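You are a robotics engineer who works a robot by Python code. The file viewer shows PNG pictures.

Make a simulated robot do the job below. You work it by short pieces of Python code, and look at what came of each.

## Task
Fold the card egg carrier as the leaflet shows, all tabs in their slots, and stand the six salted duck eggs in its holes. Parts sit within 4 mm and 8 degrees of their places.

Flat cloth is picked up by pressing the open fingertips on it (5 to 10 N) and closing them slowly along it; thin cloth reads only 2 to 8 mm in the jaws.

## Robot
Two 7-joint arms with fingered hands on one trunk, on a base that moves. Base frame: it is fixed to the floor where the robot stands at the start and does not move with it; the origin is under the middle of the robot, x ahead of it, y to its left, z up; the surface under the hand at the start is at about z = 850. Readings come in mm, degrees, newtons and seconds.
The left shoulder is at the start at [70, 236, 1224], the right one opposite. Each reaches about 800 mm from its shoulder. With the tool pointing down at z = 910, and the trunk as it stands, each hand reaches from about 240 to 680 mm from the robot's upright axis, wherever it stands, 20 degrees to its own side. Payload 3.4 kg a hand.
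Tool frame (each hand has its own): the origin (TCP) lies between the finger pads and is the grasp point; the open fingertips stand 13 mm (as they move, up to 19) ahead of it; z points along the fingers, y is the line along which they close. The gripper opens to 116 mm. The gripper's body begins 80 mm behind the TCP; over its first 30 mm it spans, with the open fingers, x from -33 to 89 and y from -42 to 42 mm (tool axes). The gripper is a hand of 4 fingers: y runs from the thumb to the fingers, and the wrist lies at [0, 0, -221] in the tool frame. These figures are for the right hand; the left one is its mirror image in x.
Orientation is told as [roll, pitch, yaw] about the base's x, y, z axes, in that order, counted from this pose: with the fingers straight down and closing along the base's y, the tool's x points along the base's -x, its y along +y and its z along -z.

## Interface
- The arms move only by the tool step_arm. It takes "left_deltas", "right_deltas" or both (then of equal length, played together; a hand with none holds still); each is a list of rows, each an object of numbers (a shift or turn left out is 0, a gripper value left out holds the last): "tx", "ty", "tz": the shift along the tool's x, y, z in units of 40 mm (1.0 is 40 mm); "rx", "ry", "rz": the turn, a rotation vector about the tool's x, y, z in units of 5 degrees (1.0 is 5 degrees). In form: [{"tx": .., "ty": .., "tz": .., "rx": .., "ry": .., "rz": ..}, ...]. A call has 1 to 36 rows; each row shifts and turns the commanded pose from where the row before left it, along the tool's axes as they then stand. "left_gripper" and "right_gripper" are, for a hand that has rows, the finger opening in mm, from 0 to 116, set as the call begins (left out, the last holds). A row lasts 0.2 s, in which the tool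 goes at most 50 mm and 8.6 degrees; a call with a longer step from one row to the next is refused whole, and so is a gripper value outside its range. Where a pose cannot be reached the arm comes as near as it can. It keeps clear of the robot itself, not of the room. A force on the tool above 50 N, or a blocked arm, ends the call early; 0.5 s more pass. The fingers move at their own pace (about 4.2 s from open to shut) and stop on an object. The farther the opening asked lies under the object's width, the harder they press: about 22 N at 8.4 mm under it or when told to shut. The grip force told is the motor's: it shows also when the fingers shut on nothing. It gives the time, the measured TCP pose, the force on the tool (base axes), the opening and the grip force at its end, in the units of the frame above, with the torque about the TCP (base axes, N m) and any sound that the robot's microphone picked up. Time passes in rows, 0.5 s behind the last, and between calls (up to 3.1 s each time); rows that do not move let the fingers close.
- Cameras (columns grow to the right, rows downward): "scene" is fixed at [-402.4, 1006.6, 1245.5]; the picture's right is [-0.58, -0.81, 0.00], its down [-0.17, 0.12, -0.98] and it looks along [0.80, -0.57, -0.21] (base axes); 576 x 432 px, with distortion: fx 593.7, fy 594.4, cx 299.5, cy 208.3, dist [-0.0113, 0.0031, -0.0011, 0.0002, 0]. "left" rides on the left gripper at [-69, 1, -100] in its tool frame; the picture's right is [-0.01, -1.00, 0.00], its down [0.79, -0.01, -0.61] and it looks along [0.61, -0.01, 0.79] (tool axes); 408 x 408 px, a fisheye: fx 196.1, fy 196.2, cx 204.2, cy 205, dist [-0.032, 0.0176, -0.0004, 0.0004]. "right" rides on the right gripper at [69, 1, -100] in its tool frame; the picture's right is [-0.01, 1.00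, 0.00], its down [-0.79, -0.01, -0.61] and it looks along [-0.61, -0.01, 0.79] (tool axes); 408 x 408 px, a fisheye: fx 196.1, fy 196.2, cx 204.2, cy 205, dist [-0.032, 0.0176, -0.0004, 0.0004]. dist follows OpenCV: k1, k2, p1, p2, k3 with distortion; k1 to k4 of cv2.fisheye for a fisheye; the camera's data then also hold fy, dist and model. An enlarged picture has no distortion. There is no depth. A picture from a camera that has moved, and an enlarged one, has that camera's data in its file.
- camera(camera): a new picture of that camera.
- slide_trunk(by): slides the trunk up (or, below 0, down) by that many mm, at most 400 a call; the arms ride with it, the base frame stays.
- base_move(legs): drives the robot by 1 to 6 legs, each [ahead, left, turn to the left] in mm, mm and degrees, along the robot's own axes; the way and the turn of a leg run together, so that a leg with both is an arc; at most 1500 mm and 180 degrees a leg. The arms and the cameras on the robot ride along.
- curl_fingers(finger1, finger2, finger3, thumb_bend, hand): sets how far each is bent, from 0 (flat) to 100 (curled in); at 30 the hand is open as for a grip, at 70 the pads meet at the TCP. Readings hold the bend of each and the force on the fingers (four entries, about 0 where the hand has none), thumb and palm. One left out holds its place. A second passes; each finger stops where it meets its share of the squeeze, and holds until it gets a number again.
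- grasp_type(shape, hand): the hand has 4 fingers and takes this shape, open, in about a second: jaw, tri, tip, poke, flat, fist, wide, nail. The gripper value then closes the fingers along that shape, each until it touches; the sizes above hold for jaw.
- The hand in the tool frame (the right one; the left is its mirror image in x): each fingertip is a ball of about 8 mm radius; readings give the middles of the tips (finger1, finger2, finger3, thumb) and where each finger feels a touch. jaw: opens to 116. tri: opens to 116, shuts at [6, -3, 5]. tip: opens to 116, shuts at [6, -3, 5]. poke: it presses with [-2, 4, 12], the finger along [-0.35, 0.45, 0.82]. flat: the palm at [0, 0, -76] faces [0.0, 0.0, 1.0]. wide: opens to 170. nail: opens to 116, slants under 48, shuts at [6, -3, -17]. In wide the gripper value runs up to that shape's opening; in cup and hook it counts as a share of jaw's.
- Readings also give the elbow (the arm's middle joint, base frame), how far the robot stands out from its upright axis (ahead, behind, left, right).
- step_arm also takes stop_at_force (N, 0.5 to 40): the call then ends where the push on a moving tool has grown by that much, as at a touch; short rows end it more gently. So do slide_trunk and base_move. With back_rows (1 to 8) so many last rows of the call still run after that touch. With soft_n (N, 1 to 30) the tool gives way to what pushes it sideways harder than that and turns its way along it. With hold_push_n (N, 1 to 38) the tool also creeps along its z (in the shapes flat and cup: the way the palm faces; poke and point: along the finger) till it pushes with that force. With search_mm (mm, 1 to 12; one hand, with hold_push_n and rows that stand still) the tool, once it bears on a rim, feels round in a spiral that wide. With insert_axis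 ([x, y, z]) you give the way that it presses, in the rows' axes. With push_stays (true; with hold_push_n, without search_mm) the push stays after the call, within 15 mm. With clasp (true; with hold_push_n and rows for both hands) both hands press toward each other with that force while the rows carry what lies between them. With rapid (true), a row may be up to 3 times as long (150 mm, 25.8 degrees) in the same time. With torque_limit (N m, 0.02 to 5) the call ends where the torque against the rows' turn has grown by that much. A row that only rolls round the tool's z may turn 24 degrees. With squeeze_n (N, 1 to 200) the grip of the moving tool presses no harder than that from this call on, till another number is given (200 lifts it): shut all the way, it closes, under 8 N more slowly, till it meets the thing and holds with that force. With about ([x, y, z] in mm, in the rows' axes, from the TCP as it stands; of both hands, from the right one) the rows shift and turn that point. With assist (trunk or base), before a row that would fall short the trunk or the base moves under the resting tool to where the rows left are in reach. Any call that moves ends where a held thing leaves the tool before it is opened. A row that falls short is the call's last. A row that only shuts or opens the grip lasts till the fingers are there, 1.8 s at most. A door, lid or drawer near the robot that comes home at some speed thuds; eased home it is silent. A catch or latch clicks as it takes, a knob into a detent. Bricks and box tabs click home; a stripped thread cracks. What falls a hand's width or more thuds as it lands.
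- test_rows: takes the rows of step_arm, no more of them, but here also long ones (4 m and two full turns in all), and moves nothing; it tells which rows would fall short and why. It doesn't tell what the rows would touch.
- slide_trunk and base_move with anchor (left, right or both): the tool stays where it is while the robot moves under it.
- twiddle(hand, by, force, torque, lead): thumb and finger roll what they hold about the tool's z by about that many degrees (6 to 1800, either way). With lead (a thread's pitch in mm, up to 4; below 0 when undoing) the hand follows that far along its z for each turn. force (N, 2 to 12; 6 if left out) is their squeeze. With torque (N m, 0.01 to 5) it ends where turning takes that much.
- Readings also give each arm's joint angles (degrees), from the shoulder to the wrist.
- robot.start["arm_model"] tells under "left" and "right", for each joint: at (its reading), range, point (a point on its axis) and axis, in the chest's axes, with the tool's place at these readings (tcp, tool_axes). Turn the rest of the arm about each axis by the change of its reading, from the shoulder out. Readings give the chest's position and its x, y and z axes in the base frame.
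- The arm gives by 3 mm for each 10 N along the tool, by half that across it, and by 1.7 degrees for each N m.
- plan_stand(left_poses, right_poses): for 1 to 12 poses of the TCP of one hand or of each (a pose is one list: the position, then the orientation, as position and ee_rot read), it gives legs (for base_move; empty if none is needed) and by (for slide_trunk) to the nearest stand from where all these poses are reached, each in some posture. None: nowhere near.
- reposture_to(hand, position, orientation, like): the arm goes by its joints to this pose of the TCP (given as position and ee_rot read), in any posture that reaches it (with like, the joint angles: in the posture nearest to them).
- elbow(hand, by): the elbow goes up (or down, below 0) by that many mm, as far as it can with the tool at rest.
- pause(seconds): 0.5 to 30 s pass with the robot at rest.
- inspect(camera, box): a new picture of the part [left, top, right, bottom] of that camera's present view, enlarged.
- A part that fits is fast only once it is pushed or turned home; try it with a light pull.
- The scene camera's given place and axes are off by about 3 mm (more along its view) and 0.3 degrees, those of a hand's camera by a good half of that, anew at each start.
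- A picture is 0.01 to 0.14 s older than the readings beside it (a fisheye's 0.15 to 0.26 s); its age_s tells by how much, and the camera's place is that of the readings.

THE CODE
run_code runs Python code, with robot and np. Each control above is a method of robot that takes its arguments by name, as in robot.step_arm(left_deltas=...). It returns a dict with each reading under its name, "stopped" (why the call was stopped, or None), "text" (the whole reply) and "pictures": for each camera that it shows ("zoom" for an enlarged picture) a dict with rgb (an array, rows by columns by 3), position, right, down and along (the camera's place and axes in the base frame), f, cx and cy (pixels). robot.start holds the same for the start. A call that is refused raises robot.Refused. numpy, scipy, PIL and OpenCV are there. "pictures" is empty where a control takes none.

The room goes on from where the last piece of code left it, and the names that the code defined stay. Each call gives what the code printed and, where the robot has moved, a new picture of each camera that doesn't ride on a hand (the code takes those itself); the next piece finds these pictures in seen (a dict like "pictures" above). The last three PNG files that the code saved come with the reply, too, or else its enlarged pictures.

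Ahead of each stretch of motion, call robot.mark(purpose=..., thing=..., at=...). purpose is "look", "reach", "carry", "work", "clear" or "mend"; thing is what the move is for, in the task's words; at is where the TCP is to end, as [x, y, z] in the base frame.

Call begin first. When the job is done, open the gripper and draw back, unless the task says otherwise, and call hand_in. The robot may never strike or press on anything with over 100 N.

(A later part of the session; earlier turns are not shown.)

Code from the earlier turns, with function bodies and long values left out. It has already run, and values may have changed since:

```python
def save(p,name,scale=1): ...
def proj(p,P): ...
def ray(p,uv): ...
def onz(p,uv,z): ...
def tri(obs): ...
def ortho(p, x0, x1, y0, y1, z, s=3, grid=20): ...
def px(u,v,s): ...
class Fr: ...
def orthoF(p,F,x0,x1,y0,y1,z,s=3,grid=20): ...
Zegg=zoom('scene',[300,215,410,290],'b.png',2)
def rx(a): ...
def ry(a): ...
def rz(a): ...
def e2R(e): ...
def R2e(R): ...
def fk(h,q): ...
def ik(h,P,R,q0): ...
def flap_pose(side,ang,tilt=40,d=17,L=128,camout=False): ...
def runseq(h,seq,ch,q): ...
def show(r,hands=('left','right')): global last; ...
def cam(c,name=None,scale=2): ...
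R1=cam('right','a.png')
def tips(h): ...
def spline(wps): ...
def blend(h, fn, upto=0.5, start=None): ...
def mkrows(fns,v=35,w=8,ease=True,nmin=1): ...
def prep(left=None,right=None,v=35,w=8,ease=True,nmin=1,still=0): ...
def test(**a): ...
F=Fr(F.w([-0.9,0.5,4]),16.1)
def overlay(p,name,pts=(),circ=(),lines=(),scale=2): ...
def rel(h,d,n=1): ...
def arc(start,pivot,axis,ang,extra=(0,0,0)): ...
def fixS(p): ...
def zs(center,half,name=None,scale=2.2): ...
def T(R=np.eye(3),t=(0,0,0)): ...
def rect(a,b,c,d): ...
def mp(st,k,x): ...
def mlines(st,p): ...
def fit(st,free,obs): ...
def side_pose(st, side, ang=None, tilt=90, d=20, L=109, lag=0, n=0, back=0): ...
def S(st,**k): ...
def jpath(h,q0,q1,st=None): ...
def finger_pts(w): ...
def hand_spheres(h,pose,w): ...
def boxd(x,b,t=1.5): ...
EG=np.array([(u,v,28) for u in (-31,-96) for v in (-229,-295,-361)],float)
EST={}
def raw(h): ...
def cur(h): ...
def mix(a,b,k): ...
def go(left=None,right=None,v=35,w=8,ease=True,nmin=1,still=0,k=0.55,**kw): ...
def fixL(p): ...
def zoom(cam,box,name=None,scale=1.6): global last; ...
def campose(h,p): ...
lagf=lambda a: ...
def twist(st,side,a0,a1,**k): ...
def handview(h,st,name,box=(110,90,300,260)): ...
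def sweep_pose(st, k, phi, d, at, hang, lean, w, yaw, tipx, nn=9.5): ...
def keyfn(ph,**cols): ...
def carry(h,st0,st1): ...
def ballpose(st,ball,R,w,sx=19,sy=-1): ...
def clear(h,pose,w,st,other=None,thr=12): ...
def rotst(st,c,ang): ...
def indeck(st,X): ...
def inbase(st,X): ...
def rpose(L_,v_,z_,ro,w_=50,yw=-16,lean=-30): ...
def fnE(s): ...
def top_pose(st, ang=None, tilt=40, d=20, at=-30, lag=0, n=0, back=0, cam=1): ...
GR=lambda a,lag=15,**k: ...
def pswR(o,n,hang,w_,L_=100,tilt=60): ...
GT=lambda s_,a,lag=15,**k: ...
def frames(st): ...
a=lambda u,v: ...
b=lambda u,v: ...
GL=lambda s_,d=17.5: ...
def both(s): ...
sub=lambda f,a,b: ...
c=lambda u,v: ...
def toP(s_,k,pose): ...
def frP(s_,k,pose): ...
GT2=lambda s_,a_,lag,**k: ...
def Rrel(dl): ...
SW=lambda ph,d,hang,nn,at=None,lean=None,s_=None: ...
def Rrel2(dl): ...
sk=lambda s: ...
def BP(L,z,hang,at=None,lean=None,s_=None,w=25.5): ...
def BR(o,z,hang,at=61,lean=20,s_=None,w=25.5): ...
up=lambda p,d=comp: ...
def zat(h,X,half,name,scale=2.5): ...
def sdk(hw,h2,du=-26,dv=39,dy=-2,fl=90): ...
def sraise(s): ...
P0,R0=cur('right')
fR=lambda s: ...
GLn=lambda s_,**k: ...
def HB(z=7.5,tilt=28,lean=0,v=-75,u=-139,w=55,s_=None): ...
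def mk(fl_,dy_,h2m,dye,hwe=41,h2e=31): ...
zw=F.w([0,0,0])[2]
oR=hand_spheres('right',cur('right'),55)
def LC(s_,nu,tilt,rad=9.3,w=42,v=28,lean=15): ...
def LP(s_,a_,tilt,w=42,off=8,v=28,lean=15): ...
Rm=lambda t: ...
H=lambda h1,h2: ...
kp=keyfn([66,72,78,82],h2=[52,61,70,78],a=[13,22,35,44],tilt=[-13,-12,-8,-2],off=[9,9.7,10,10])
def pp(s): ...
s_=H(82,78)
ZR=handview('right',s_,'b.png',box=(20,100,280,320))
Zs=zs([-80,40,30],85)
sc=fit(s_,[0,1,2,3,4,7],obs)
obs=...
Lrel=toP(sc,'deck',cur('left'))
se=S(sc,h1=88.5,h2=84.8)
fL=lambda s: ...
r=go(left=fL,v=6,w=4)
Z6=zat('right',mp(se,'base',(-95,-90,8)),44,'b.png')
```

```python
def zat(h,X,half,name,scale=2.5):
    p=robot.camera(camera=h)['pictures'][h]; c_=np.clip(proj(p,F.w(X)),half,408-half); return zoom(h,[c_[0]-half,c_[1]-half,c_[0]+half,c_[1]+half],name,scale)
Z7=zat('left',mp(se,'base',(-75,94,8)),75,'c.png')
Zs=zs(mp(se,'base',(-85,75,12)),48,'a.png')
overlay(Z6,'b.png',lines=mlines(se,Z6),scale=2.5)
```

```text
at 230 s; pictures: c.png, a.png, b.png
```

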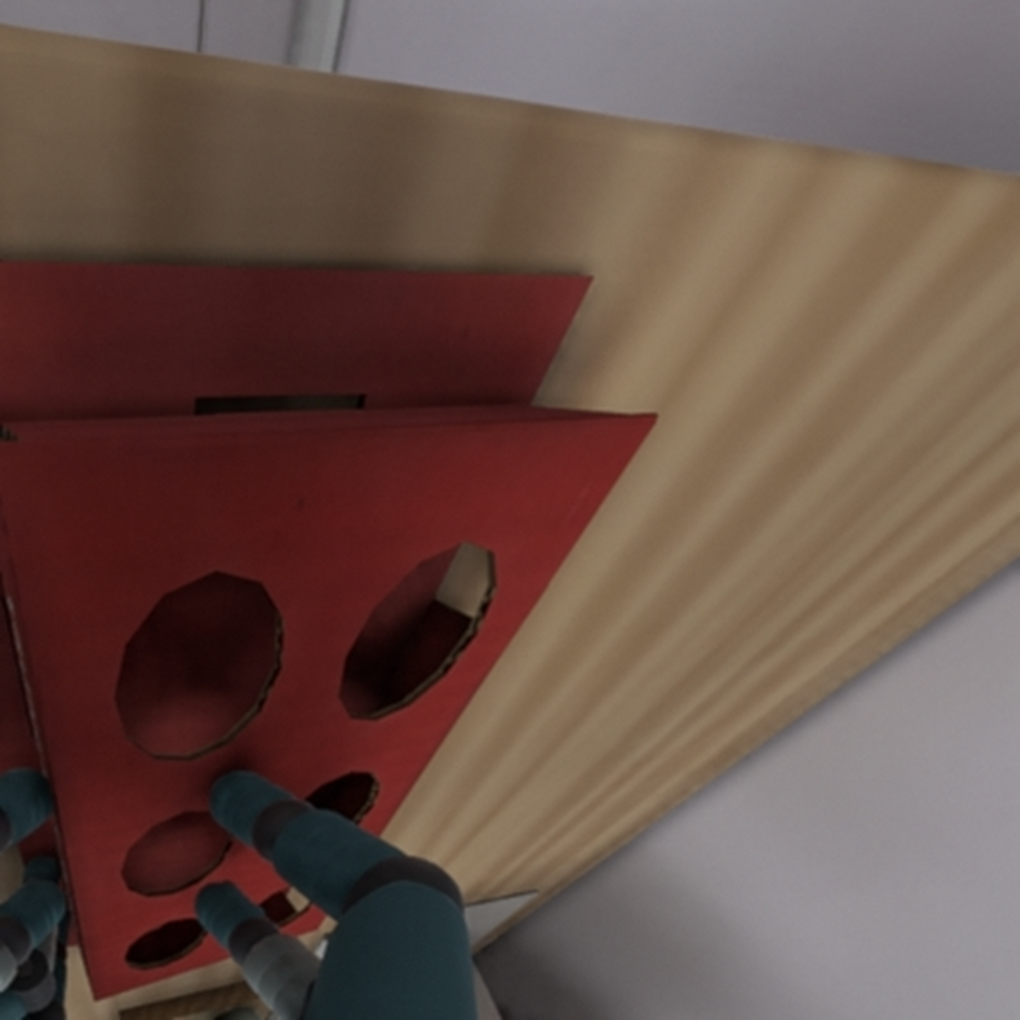

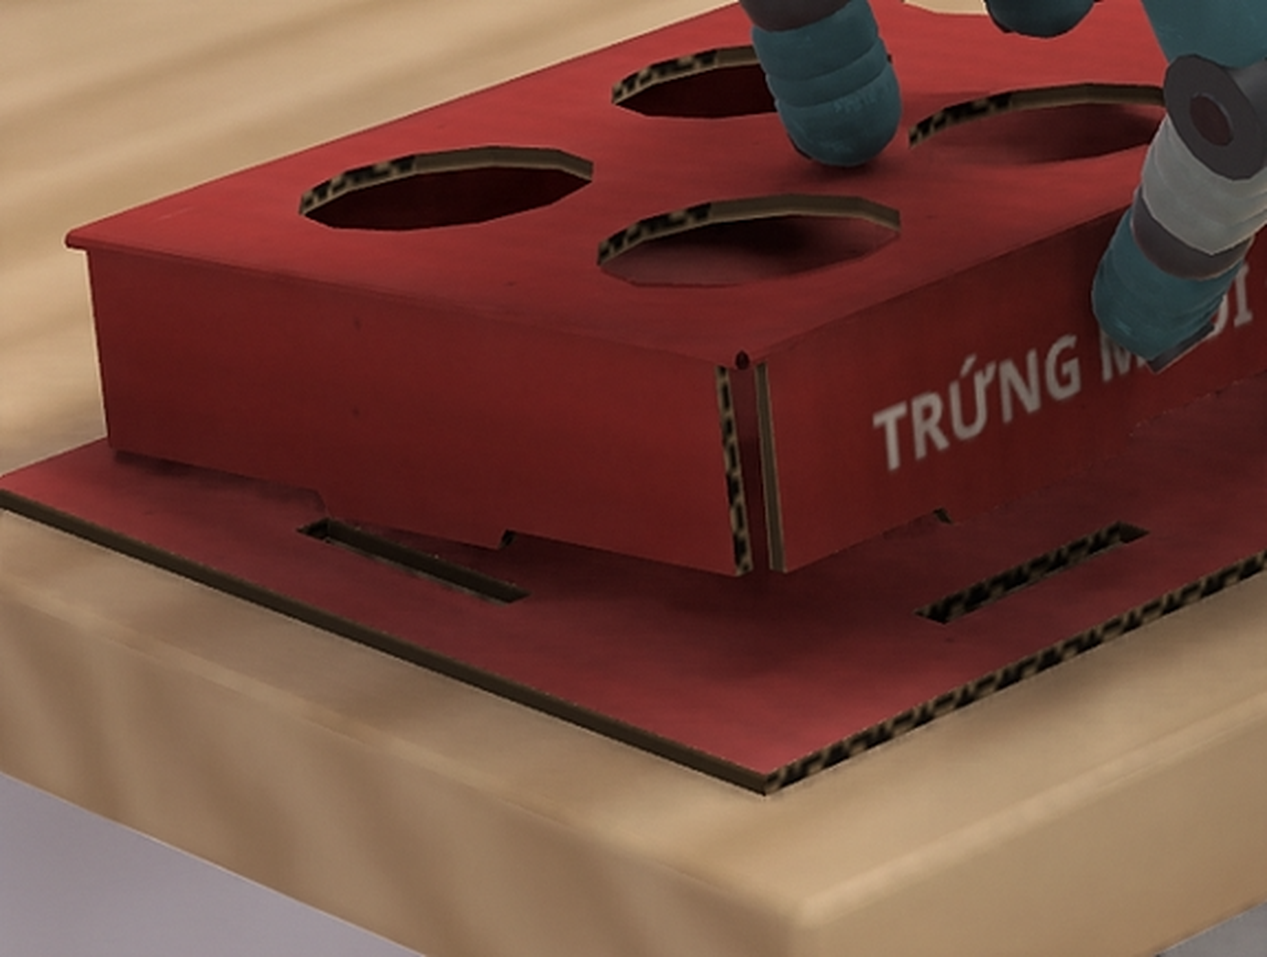

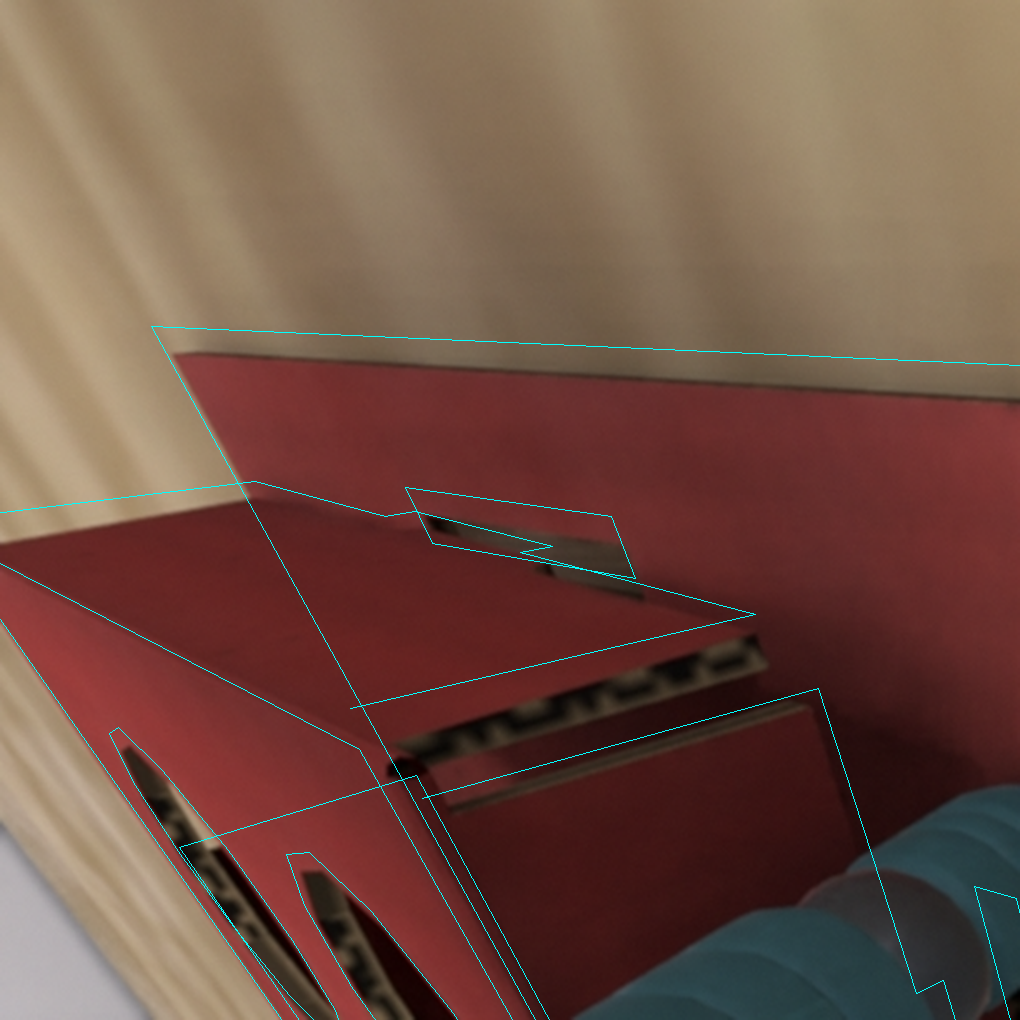

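```python
obs=[(Zs,'base',(-146,112.5,1.5),a(765,775)),(Zs,'base',(-44,97.5,1.5),a(296,531)),(Zs,'base',(-44,91.5,1.5),a(328,518)),(Zs,'base',(-84,91.5,1.5),a(529,593)),(Zs,'base',(-84,97.5,1.5),a(497,605)),(Zs,'base',(-125,65,1.5),a(914,613)),(Zs,'base',(-131,65,1.5),a(945,624)),(Zs,'base',(-131,25,1.5),a(1150,533)),(Zs,'base',(-125,25,1.5),a(1120,521)),
(Zs,'fl',(3.5,28.4,-1.5),a(109,447)),(Zs,'fl',(124.5,28.4,-1.5),a(735,576)),(Zs,'fl',(81,31.4,-1.5),a(497,550)),(Zs,'fl',(47,31.4,-1.5),a(326,512)),(Zs,'ft',(28.4,91.5,-1.5),a(785,571)),(Zs,'deck',(128,94.5,0),a(741,359)),(Zs,'deck',(0,94.5,0),a(74,240))]
se2=fit(se,[0,1,2,3,4,7,8],obs)
obs=[(Z6,'base',(0,-112.5,1.5),c(173,355)),(Z6,'base',(-44,-97.5,1.5),c(424,515)),(Z6,'base',(-84,-97.5,1.5),c(624,545)),(Z6,'fr',(3.5,-28.4,-1.5),c(258,497)),(Z6,'fr',(124.5,-28.4,-1.5),c(755,633)),(Z6,'ft',(28.4,-91.5,-1.5),c(810,707)),(Z6,'deck',(128,-94.5,0),c(406,768))]
se3=fit(se2,[0,1,3,4,6,7,8],obs)
for s_ in (se2,se3): print(inbase(s_,mp(s_,'fl',[(47,31.4,0),(81,31.4,0)])).round(1).tolist(),inbase(s_,mp(s_,'fr',[(47,-31.4,0),(81,-31.4,0)])).round(1).tolist(),inbase(s_,mp(s_,'ft',(31.4,45,0))).round(1))
```

```text
fit [-15.6  38.7  -2.   85.6  87.6  91.   90.4  90.6   1.3   0.    0. ] res mm [-0.4 -0.  -0.4 -0.3 -0.1 -0.3  1.  -0.   0.7  0.3 -0.7 -0.1 -0.3  0.1
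  0.5 -0.2 -0.  -0.1 -0.2  0.3  0.1  0.   0.6  0.1 -0.1  0.3 -0.   0.1
 -0.4 -0.2 -0.1  0. ]
fit [-12.1  38.4  -2.   82.6  91.   91.   88.7  88.8  -0.7   0.    0. ] res mm [-0.   0.  -0.3 -0.   0.2  0.1  0.1  0.  -0.1 -0.1  0.1 -0.2 -0.   0.1]
[[-48.1, 94.0, 4.0], [-81.9, 94.0, 8.0]] [[-48.1, -94.3, 4.0], [-81.9, -94.3, 8.0]] [-128.2   45.    13.5]
[[-46.4, 94.0, 3.5], [-80.2, 94.0, 7.3]] [[-46.4, -95.2, 3.5], [-80.2, -95.2, 7.3]] [-127.5   45.    12.7]
at 230 s; pictures: none, as the robot has not moved
```

```python
s1=S(se,h1=84.8,h2=88.5); s2=S(se,h1=89.5,h2=88.8)
Lrel=toP(s1,'deck',cur('left')); fL=lambda s:frP(s1+(s2-s1)*s,'deck',Lrel)
r=go(left=fL,v=3,w=3); print(r['text'][:300])
Z6=zat('right',mp(se,'base',(-105,-85,8)),50,'b.png')
Zs=zs(mp(se,'base',(-95,65,12)),48,'a.png')
```

```text
t 231.7 stopped None {'heard': 'click, click'}
  left card pos [-127.1   53.2   42. ] rot [-18.1  14.   83. ] F [0.68 1.26 1.9 ] M [ 0.05 -0.08  0.04] w 40.9 g 0.0 q [ 110.   50. -122.  141. -114.   55.   92.] ff [0.0, 0.0, 0.0, 0.0, 2.1, 0.0]
  right card pos [-188.9  -11.8   -9.3] rot [-29.4   0.   87.5] F [-2.38 -2.85 19.4 ] M [-0.04 -0.77 -0.11] w 55.7 g 1.1 q [  94.   -1. -116.  127. -124.   88.  138.] ff [0.0, 0.1, 8.2, 0.0, 10.9, 0.0]
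    left aim [-127.3   52.3   41.2] off [0.2 0.9 0.8]
    left_touch [None, None, None, [-22.6, -30.6, 13.6]]
    right_still pressing with 20
    right_touch [None, None, [-18.3, -37.0, 10.2], [18.7, -37.9, 10.2]]
    heard click, click
time_s: 231.7
left_position: [427.1, 466.1, 894.0]
left_ee_rot: [-18.1, 14.0, 99.1]
left_contact_force: [0.3, 1.4, 1.9]
left_moment: [0.07, -0.06, 0.04]
left_grip_width: 40.9
left_grip_force: 0.0
left_shape: jaw
left_bend: [56.0, 56.0, 56.0, 56.0]
left_finger forces: [0.0, 0.0, 0.0, 0.0, 2.1, 0.0]
l
at 232 s; pictures: scene, b.png, a.png
```

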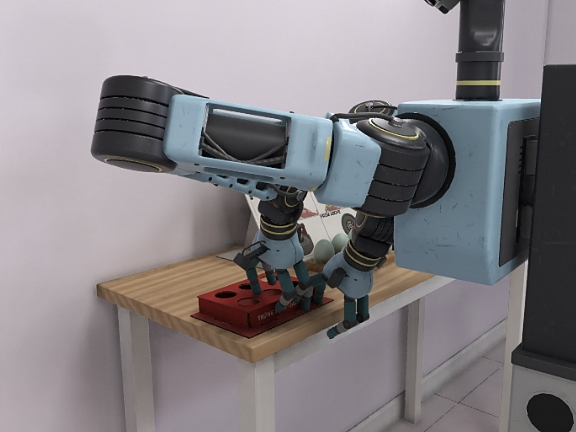

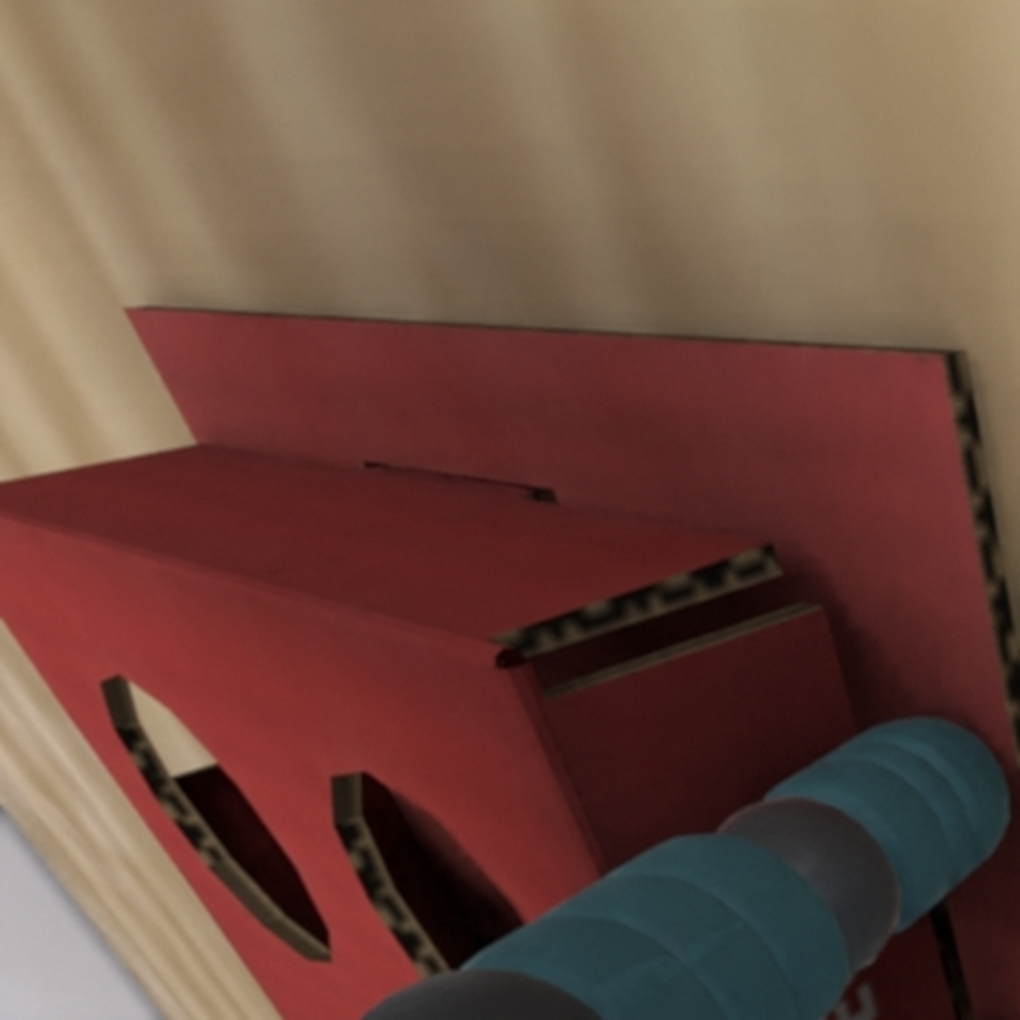

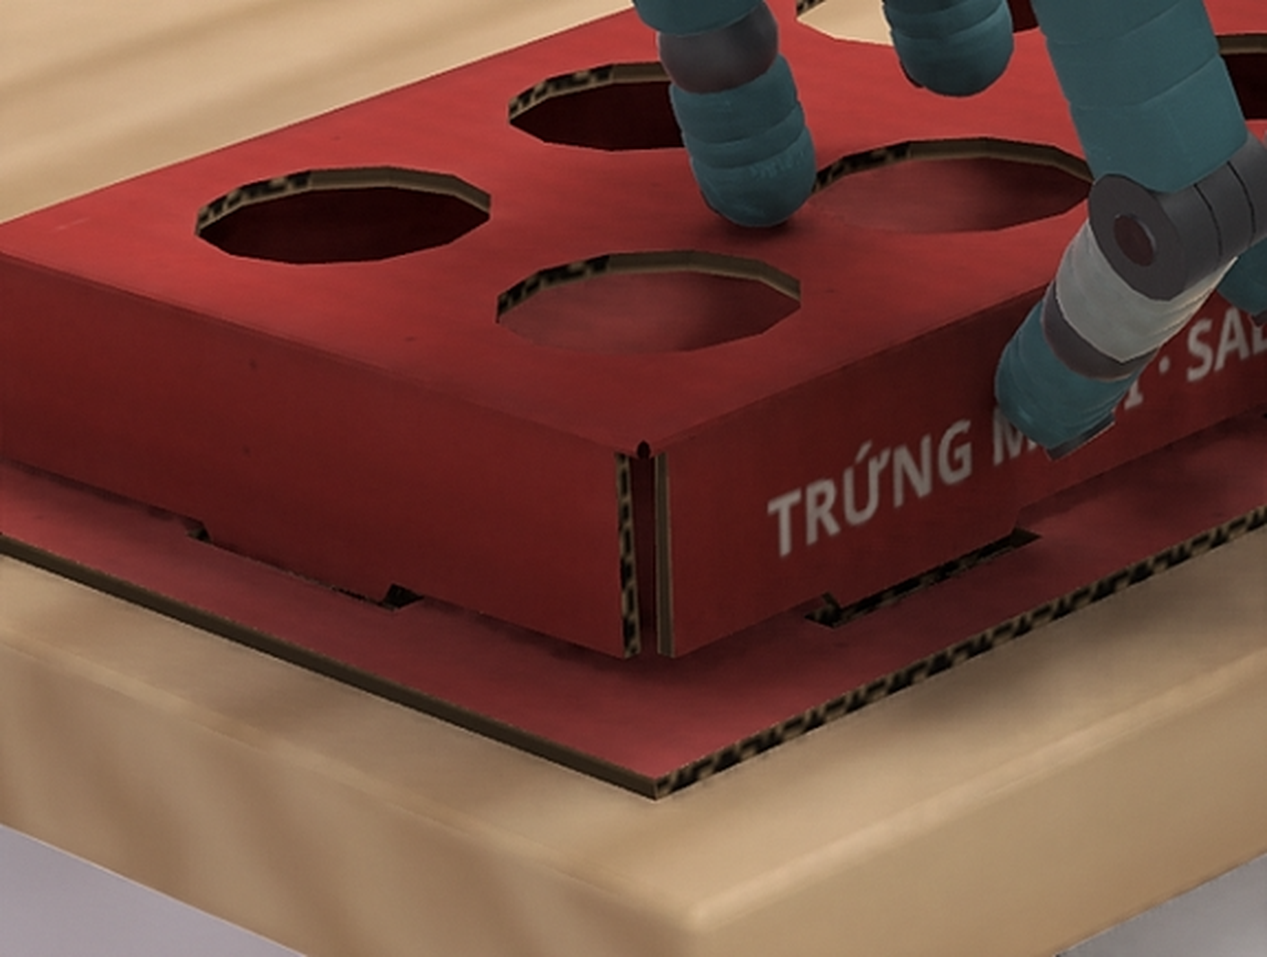

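```python
obs=[(Zs,'base',(-146,112.5,1.5),a(654,780)),(Zs,'base',(-44,97.5,1.5),a(186,536)),(Zs,'base',(-84,91.5,1.5),a(419,598)),(Zs,'base',(-84,97.5,1.5),a(387,610)),(Zs,'base',(-125,65,1.5),a(803,617)),(Zs,'base',(-131,65,1.5),a(834,628)),(Zs,'base',(-131,25,1.5),a(1039,537)),
(Zs,'fl',(124.5,28.4,-1.5),a(624,659)),(Zs,'fl',(84,28.4,-1.5),a(393,583)),(Zs,'ft',(28.4,91.5,-1.5),a(674,657)),(Zs,'ft',(31.4,62,-1.5),a(843,606)),(Zs,'deck',(128,94.5,0),a(643,449))]
se2=fit(se2,[0,1,3,4,7],obs)
off=inbase(se2,mp(se2,'ft',(31.4,45,0))); print(off)
if abs(off[0]+128)<1.3:
    ax=(cur('left')[1].T@np.array([0,0,-1.])).tolist()
    r=show(robot.step_arm(left_deltas=rel('left',(-.3,0,-6),4),stop_at_force=8)); EST['left']=raw('left')
    Z6=zat('right',mp(se,'base',(-115,-70,8)),60,'b.png')
    Zs=zs(mp(se,'base',(-105,45,12)),56,'a.png')
```

```text
fit [-15.4  38.8  -2.   87.3  90.7  91.   90.4  89.    1.3   0.    0. ] res mm [-0.4 -0.1 -0.5 -0.3  0.9 -0.1  0.6  0.2 -0.7 -0.  -0.3  0.1  0.5 -0.1
 -0.2 -0.2  0.9  0.4  0.3  0.1 -0.3  0.4 -0.6 -0.5]
[-128.2   45.     2.8]
t 233.3 stopped stopped in row 4 (left hand): the force on the tool changed by as much as was asked; the commanded pose now lies on the row's line, as far along as the tool got {'heard': 'click, click'}
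  left card pos [-126.8   52.4   40. ] rot [-18.6  13.8  82.9] F [-0.04  0.22  1.  ] M [ 0.04 -0.04  0.  ] w 42.4 g 0.0 q [ 109.   49. -122.  141. -115.   55.   93.] ff [0.1, 0.1, 0.1, 0.0, 1.6, 0.1]
  right card pos [-188.9  -11.8   -9.3] rot [-29.4   0.   87.5] F [-2.37 -1.71 18.5 ] M [-0.11 -0.73 -0.03] w 54.9 g 2.3 q [  94.   -1. -116.  127. -124.   88.  138.] ff [0.1, 0.1, 8.1, 0.0, 10.7, 0.0]
at 233 s; pictures: scene, b.png, a.png
```

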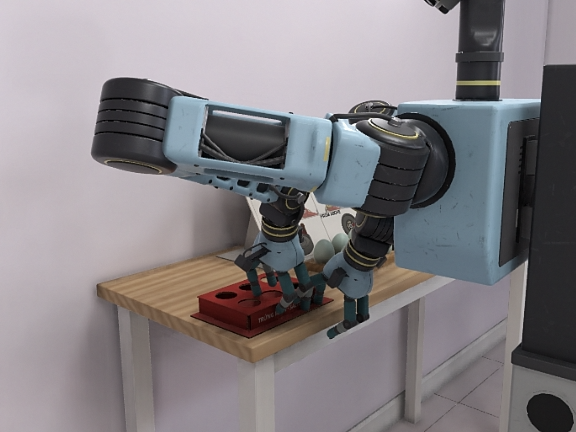

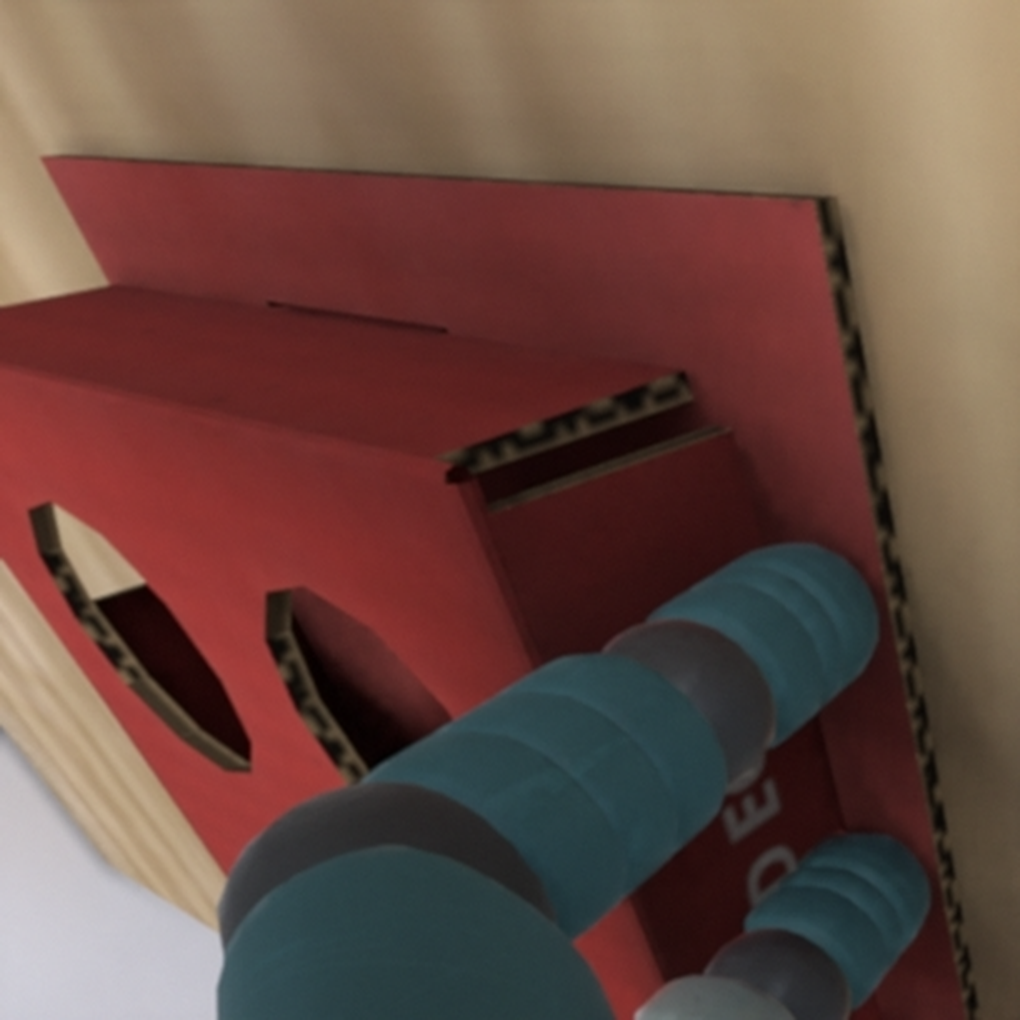

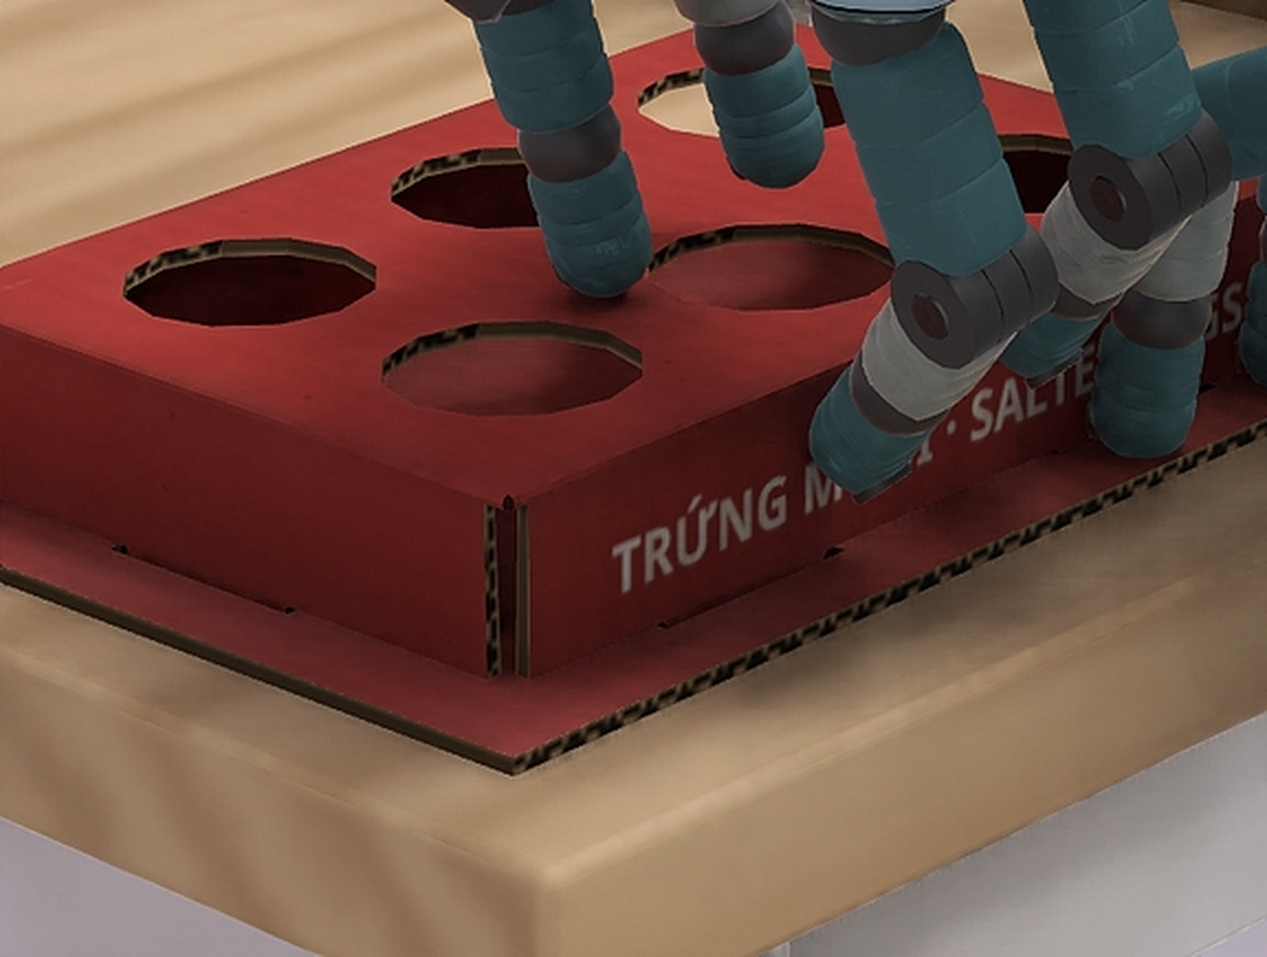

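```python
robot.mark(purpose='clear',thing='deck of the egg carrier',at=F.w(cur('left')[0]+[-2,1,9]).tolist())
r=show(robot.step_arm(left_deltas=rel('left',(-2,1,9),3))); EST['left']=raw('left')
Z6=zat('right',mp(se,'base',(-115,-70,8)),60,'b.png')
Zs=zs(mp(se,'base',(-105,45,12)),56,'a.png')
Ze=zs([-62,-295,35],48,'c.png')
```

```text
t 234.5 stopped None {}
  left card pos [-128.8   54.1   46.8] rot [-18.3  14.2  82.8] F [ 1.03 -0.4   0.9 ] M [ 0.01 -0.01  0.01] w 41.9 g 0.0 q [ 110.   51. -121.  142. -113.   55.   92.] ff [0.0, 0.0, 0.0, 0.1, 0.0, 0.0]
  right card pos [-188.4  -11.9   -9. ] rot [-29.7  -0.1  87.5] F [-0.04 -1.24 21.6 ] M [-0.04 -0.87 -0.06] w 52.9 g 1.4 q [  94.   -2. -116.  127. -124.   88.  138.] ff [0.0, 0.1, 10.0, 0.0, 11.8, 0.0]
at 234 s; pictures: scene, b.png, a.png, c.png
```

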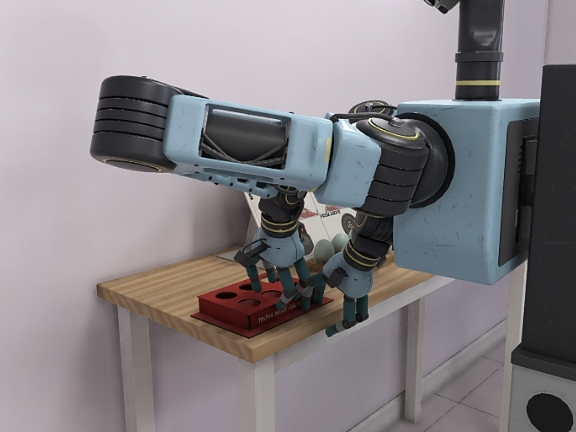

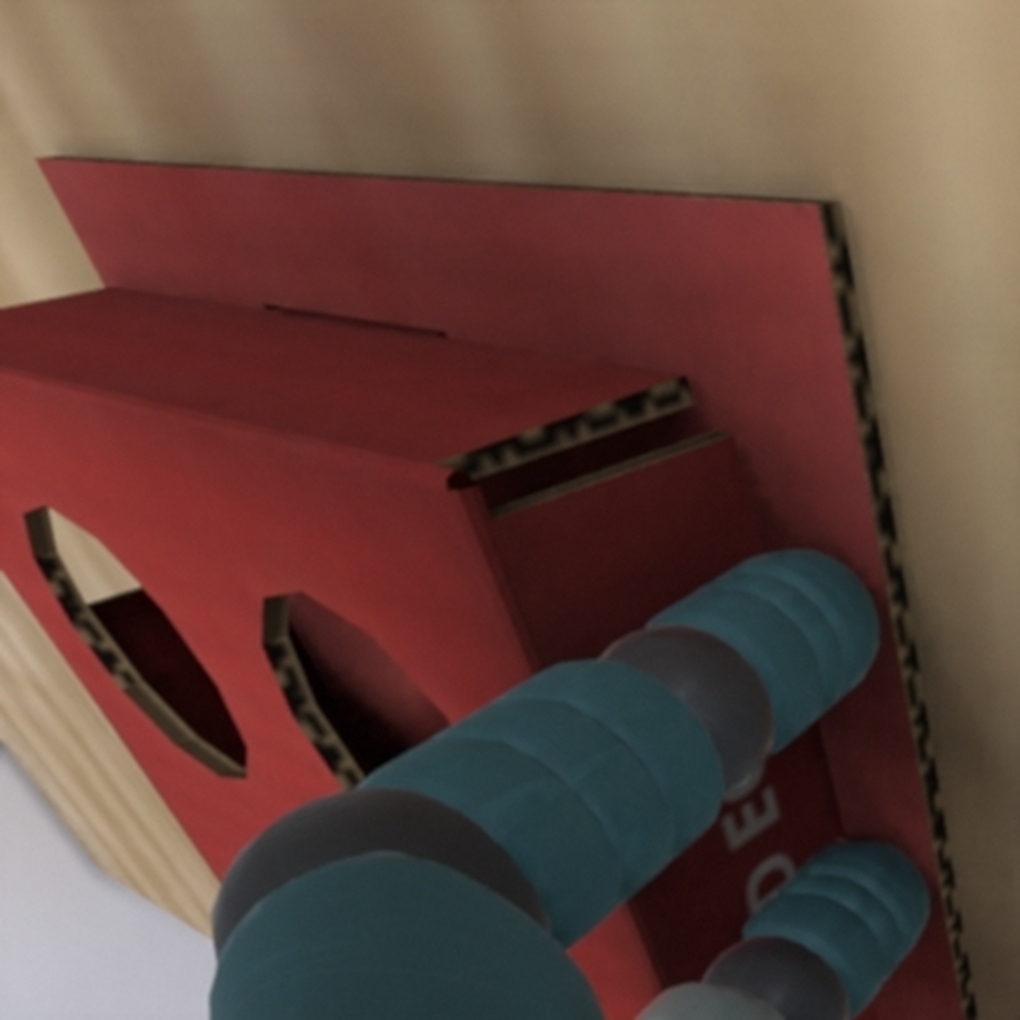

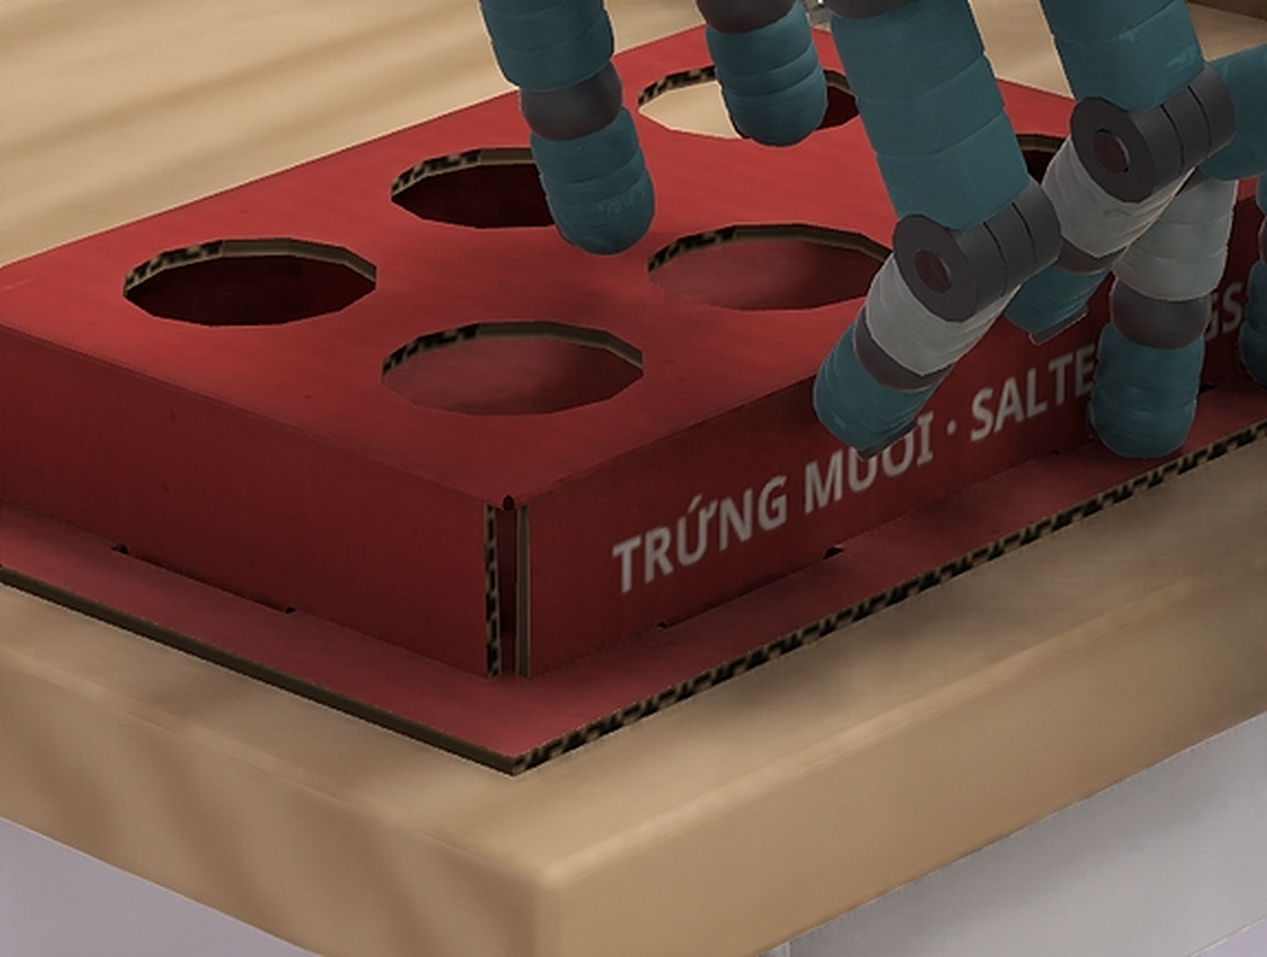

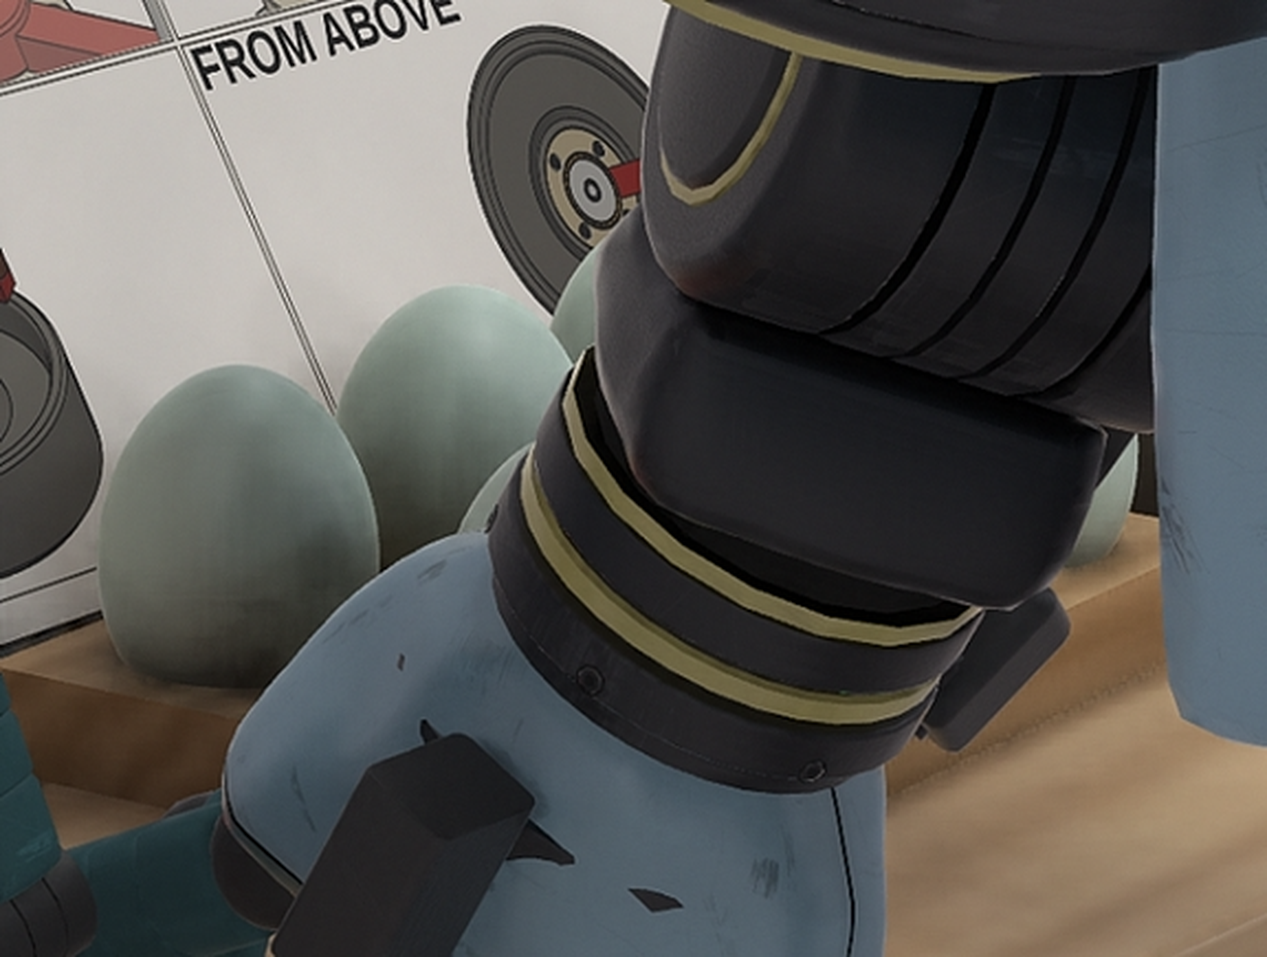

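```python
import os
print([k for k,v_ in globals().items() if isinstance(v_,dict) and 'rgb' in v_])
print(sorted(os.listdir('.')))
save(Zegg,'a.png',2.2); save(R0,'b.png',2.5); save(R1,'c.png',2.5)
print(EG, os.getcwd())
```

```text
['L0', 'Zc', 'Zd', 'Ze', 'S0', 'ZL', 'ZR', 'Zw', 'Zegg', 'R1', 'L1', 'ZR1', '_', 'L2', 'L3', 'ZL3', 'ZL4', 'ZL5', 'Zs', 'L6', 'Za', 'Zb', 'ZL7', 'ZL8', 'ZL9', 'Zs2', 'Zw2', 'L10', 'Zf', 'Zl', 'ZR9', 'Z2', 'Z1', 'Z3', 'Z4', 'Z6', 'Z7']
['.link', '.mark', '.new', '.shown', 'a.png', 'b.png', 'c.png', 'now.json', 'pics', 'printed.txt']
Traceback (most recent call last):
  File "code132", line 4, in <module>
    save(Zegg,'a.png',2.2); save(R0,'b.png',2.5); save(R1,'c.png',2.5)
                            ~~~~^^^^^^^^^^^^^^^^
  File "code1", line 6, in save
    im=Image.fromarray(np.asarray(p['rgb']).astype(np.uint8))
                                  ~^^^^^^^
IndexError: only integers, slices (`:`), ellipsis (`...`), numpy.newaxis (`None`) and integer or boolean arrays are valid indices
at 234 s; pictures: a.png
```

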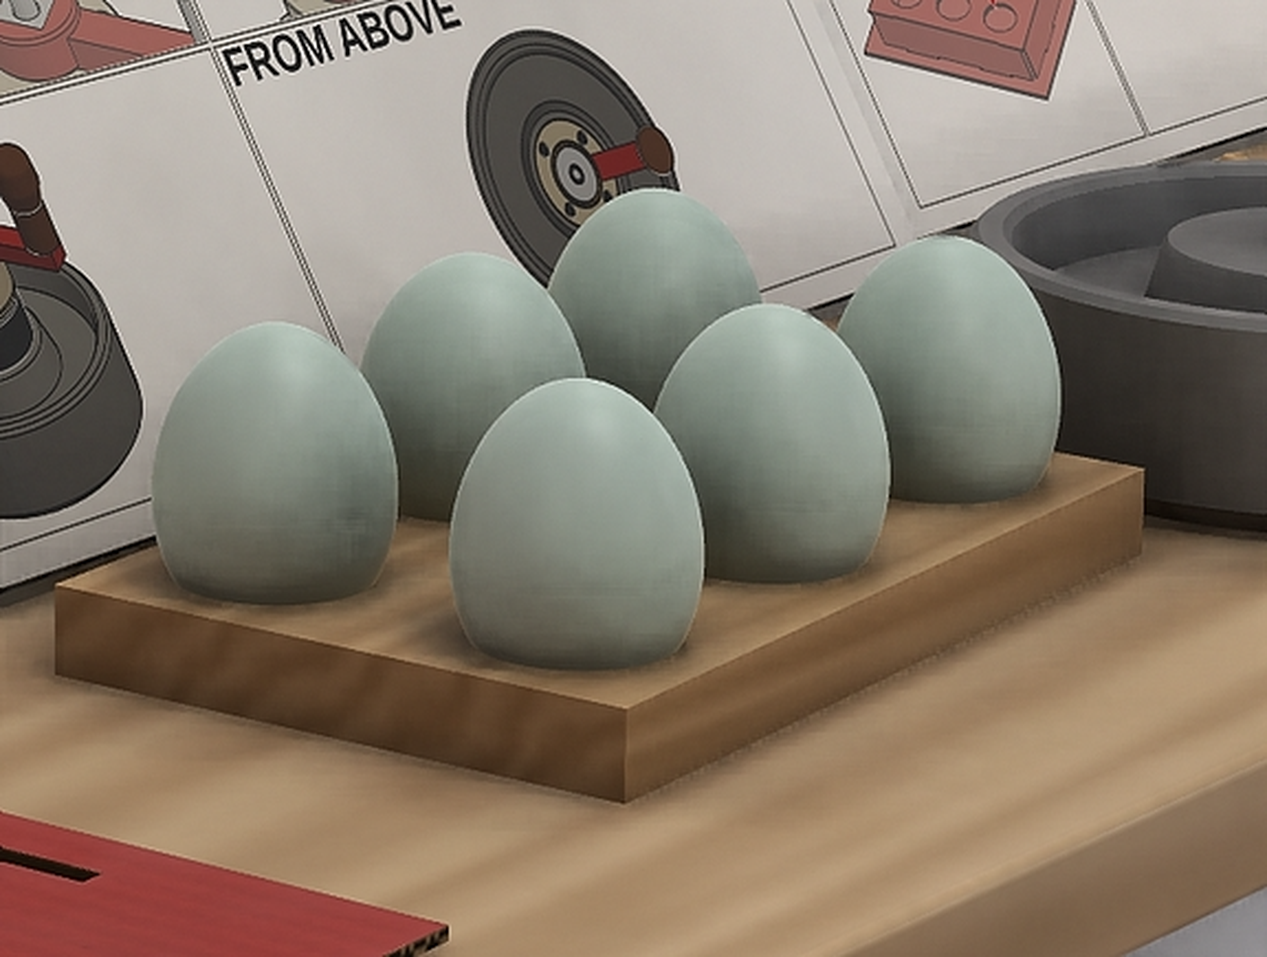

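```python
Ze0=fixS(Zegg)
for nm,uv in dict(BL=(56,675),FL=(626,803),FR=(1142,553)).items(): print(nm,F.l(onz(Ze0,a(*uv),zw-3)).round(1))
for z_ in (12,13,14):
    print(z_,[F.l(onz(Ze0,a(*uv),zw+z_)).round(1).tolist() for uv in ((56,585),(626,709),(1144,468))])
tops=[(276,321),(474,252),(657,189),(578,378),(773,304),(950,236)]
for z_ in (60,62,64): print(z_,[F.l(onz(Ze0,a(*uv),zw+z_))[:2].round(1).tolist() for uv in tops])
d_=np.linalg.norm(F.w([-96,-229,35])-Ze0['position']); k_=d_/Ze0['f']/2.2; print('mm/px',k_,'dia',(705-450)*k_,'top to equator',(555-378)*k_)
Zl=zs([90,-560,90],60,'b.png')
save(R1,'c.png',2.5)
```

```text
BL [  -1.6 -191.1   -3. ]
FL [-129.3 -195.3   -3. ]
FR [-125.6 -392.7   -3. ]
12 [[4.6, -198.9, 12.0], [-124.3, -202.4, 12.0], [-120.4, -401.9, 12.0]]
13 [[2.6, -196.3, 13.0], [-125.9, -199.9, 13.0], [-122.1, -398.8, 13.0]]
14 [[0.6, -193.8, 14.0], [-127.6, -197.3, 14.0], [-123.8, -395.7, 14.0]]
60 [[-18.0, -239.6], [-17.3, -308.7], [-16.9, -377.0], [-87.4, -240.8], [-86.9, -310.7], [-86.0, -379.9]]
62 [[-22.4, -233.4], [-21.7, -302.1], [-21.4, -370.1], [-91.4, -234.7], [-90.9, -304.1], [-90.1, -372.9]]
64 [[-26.8, -227.3], [-26.2, -295.6], [-25.8, -363.1], [-95.4, -228.5], [-94.9, -297.5], [-94.1, -366.0]]
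mm/px 0.18846295355837164 dia 48.05805315738477 top to equator 33.35794277983178
at 234 s; pictures: b.png, c.png
```

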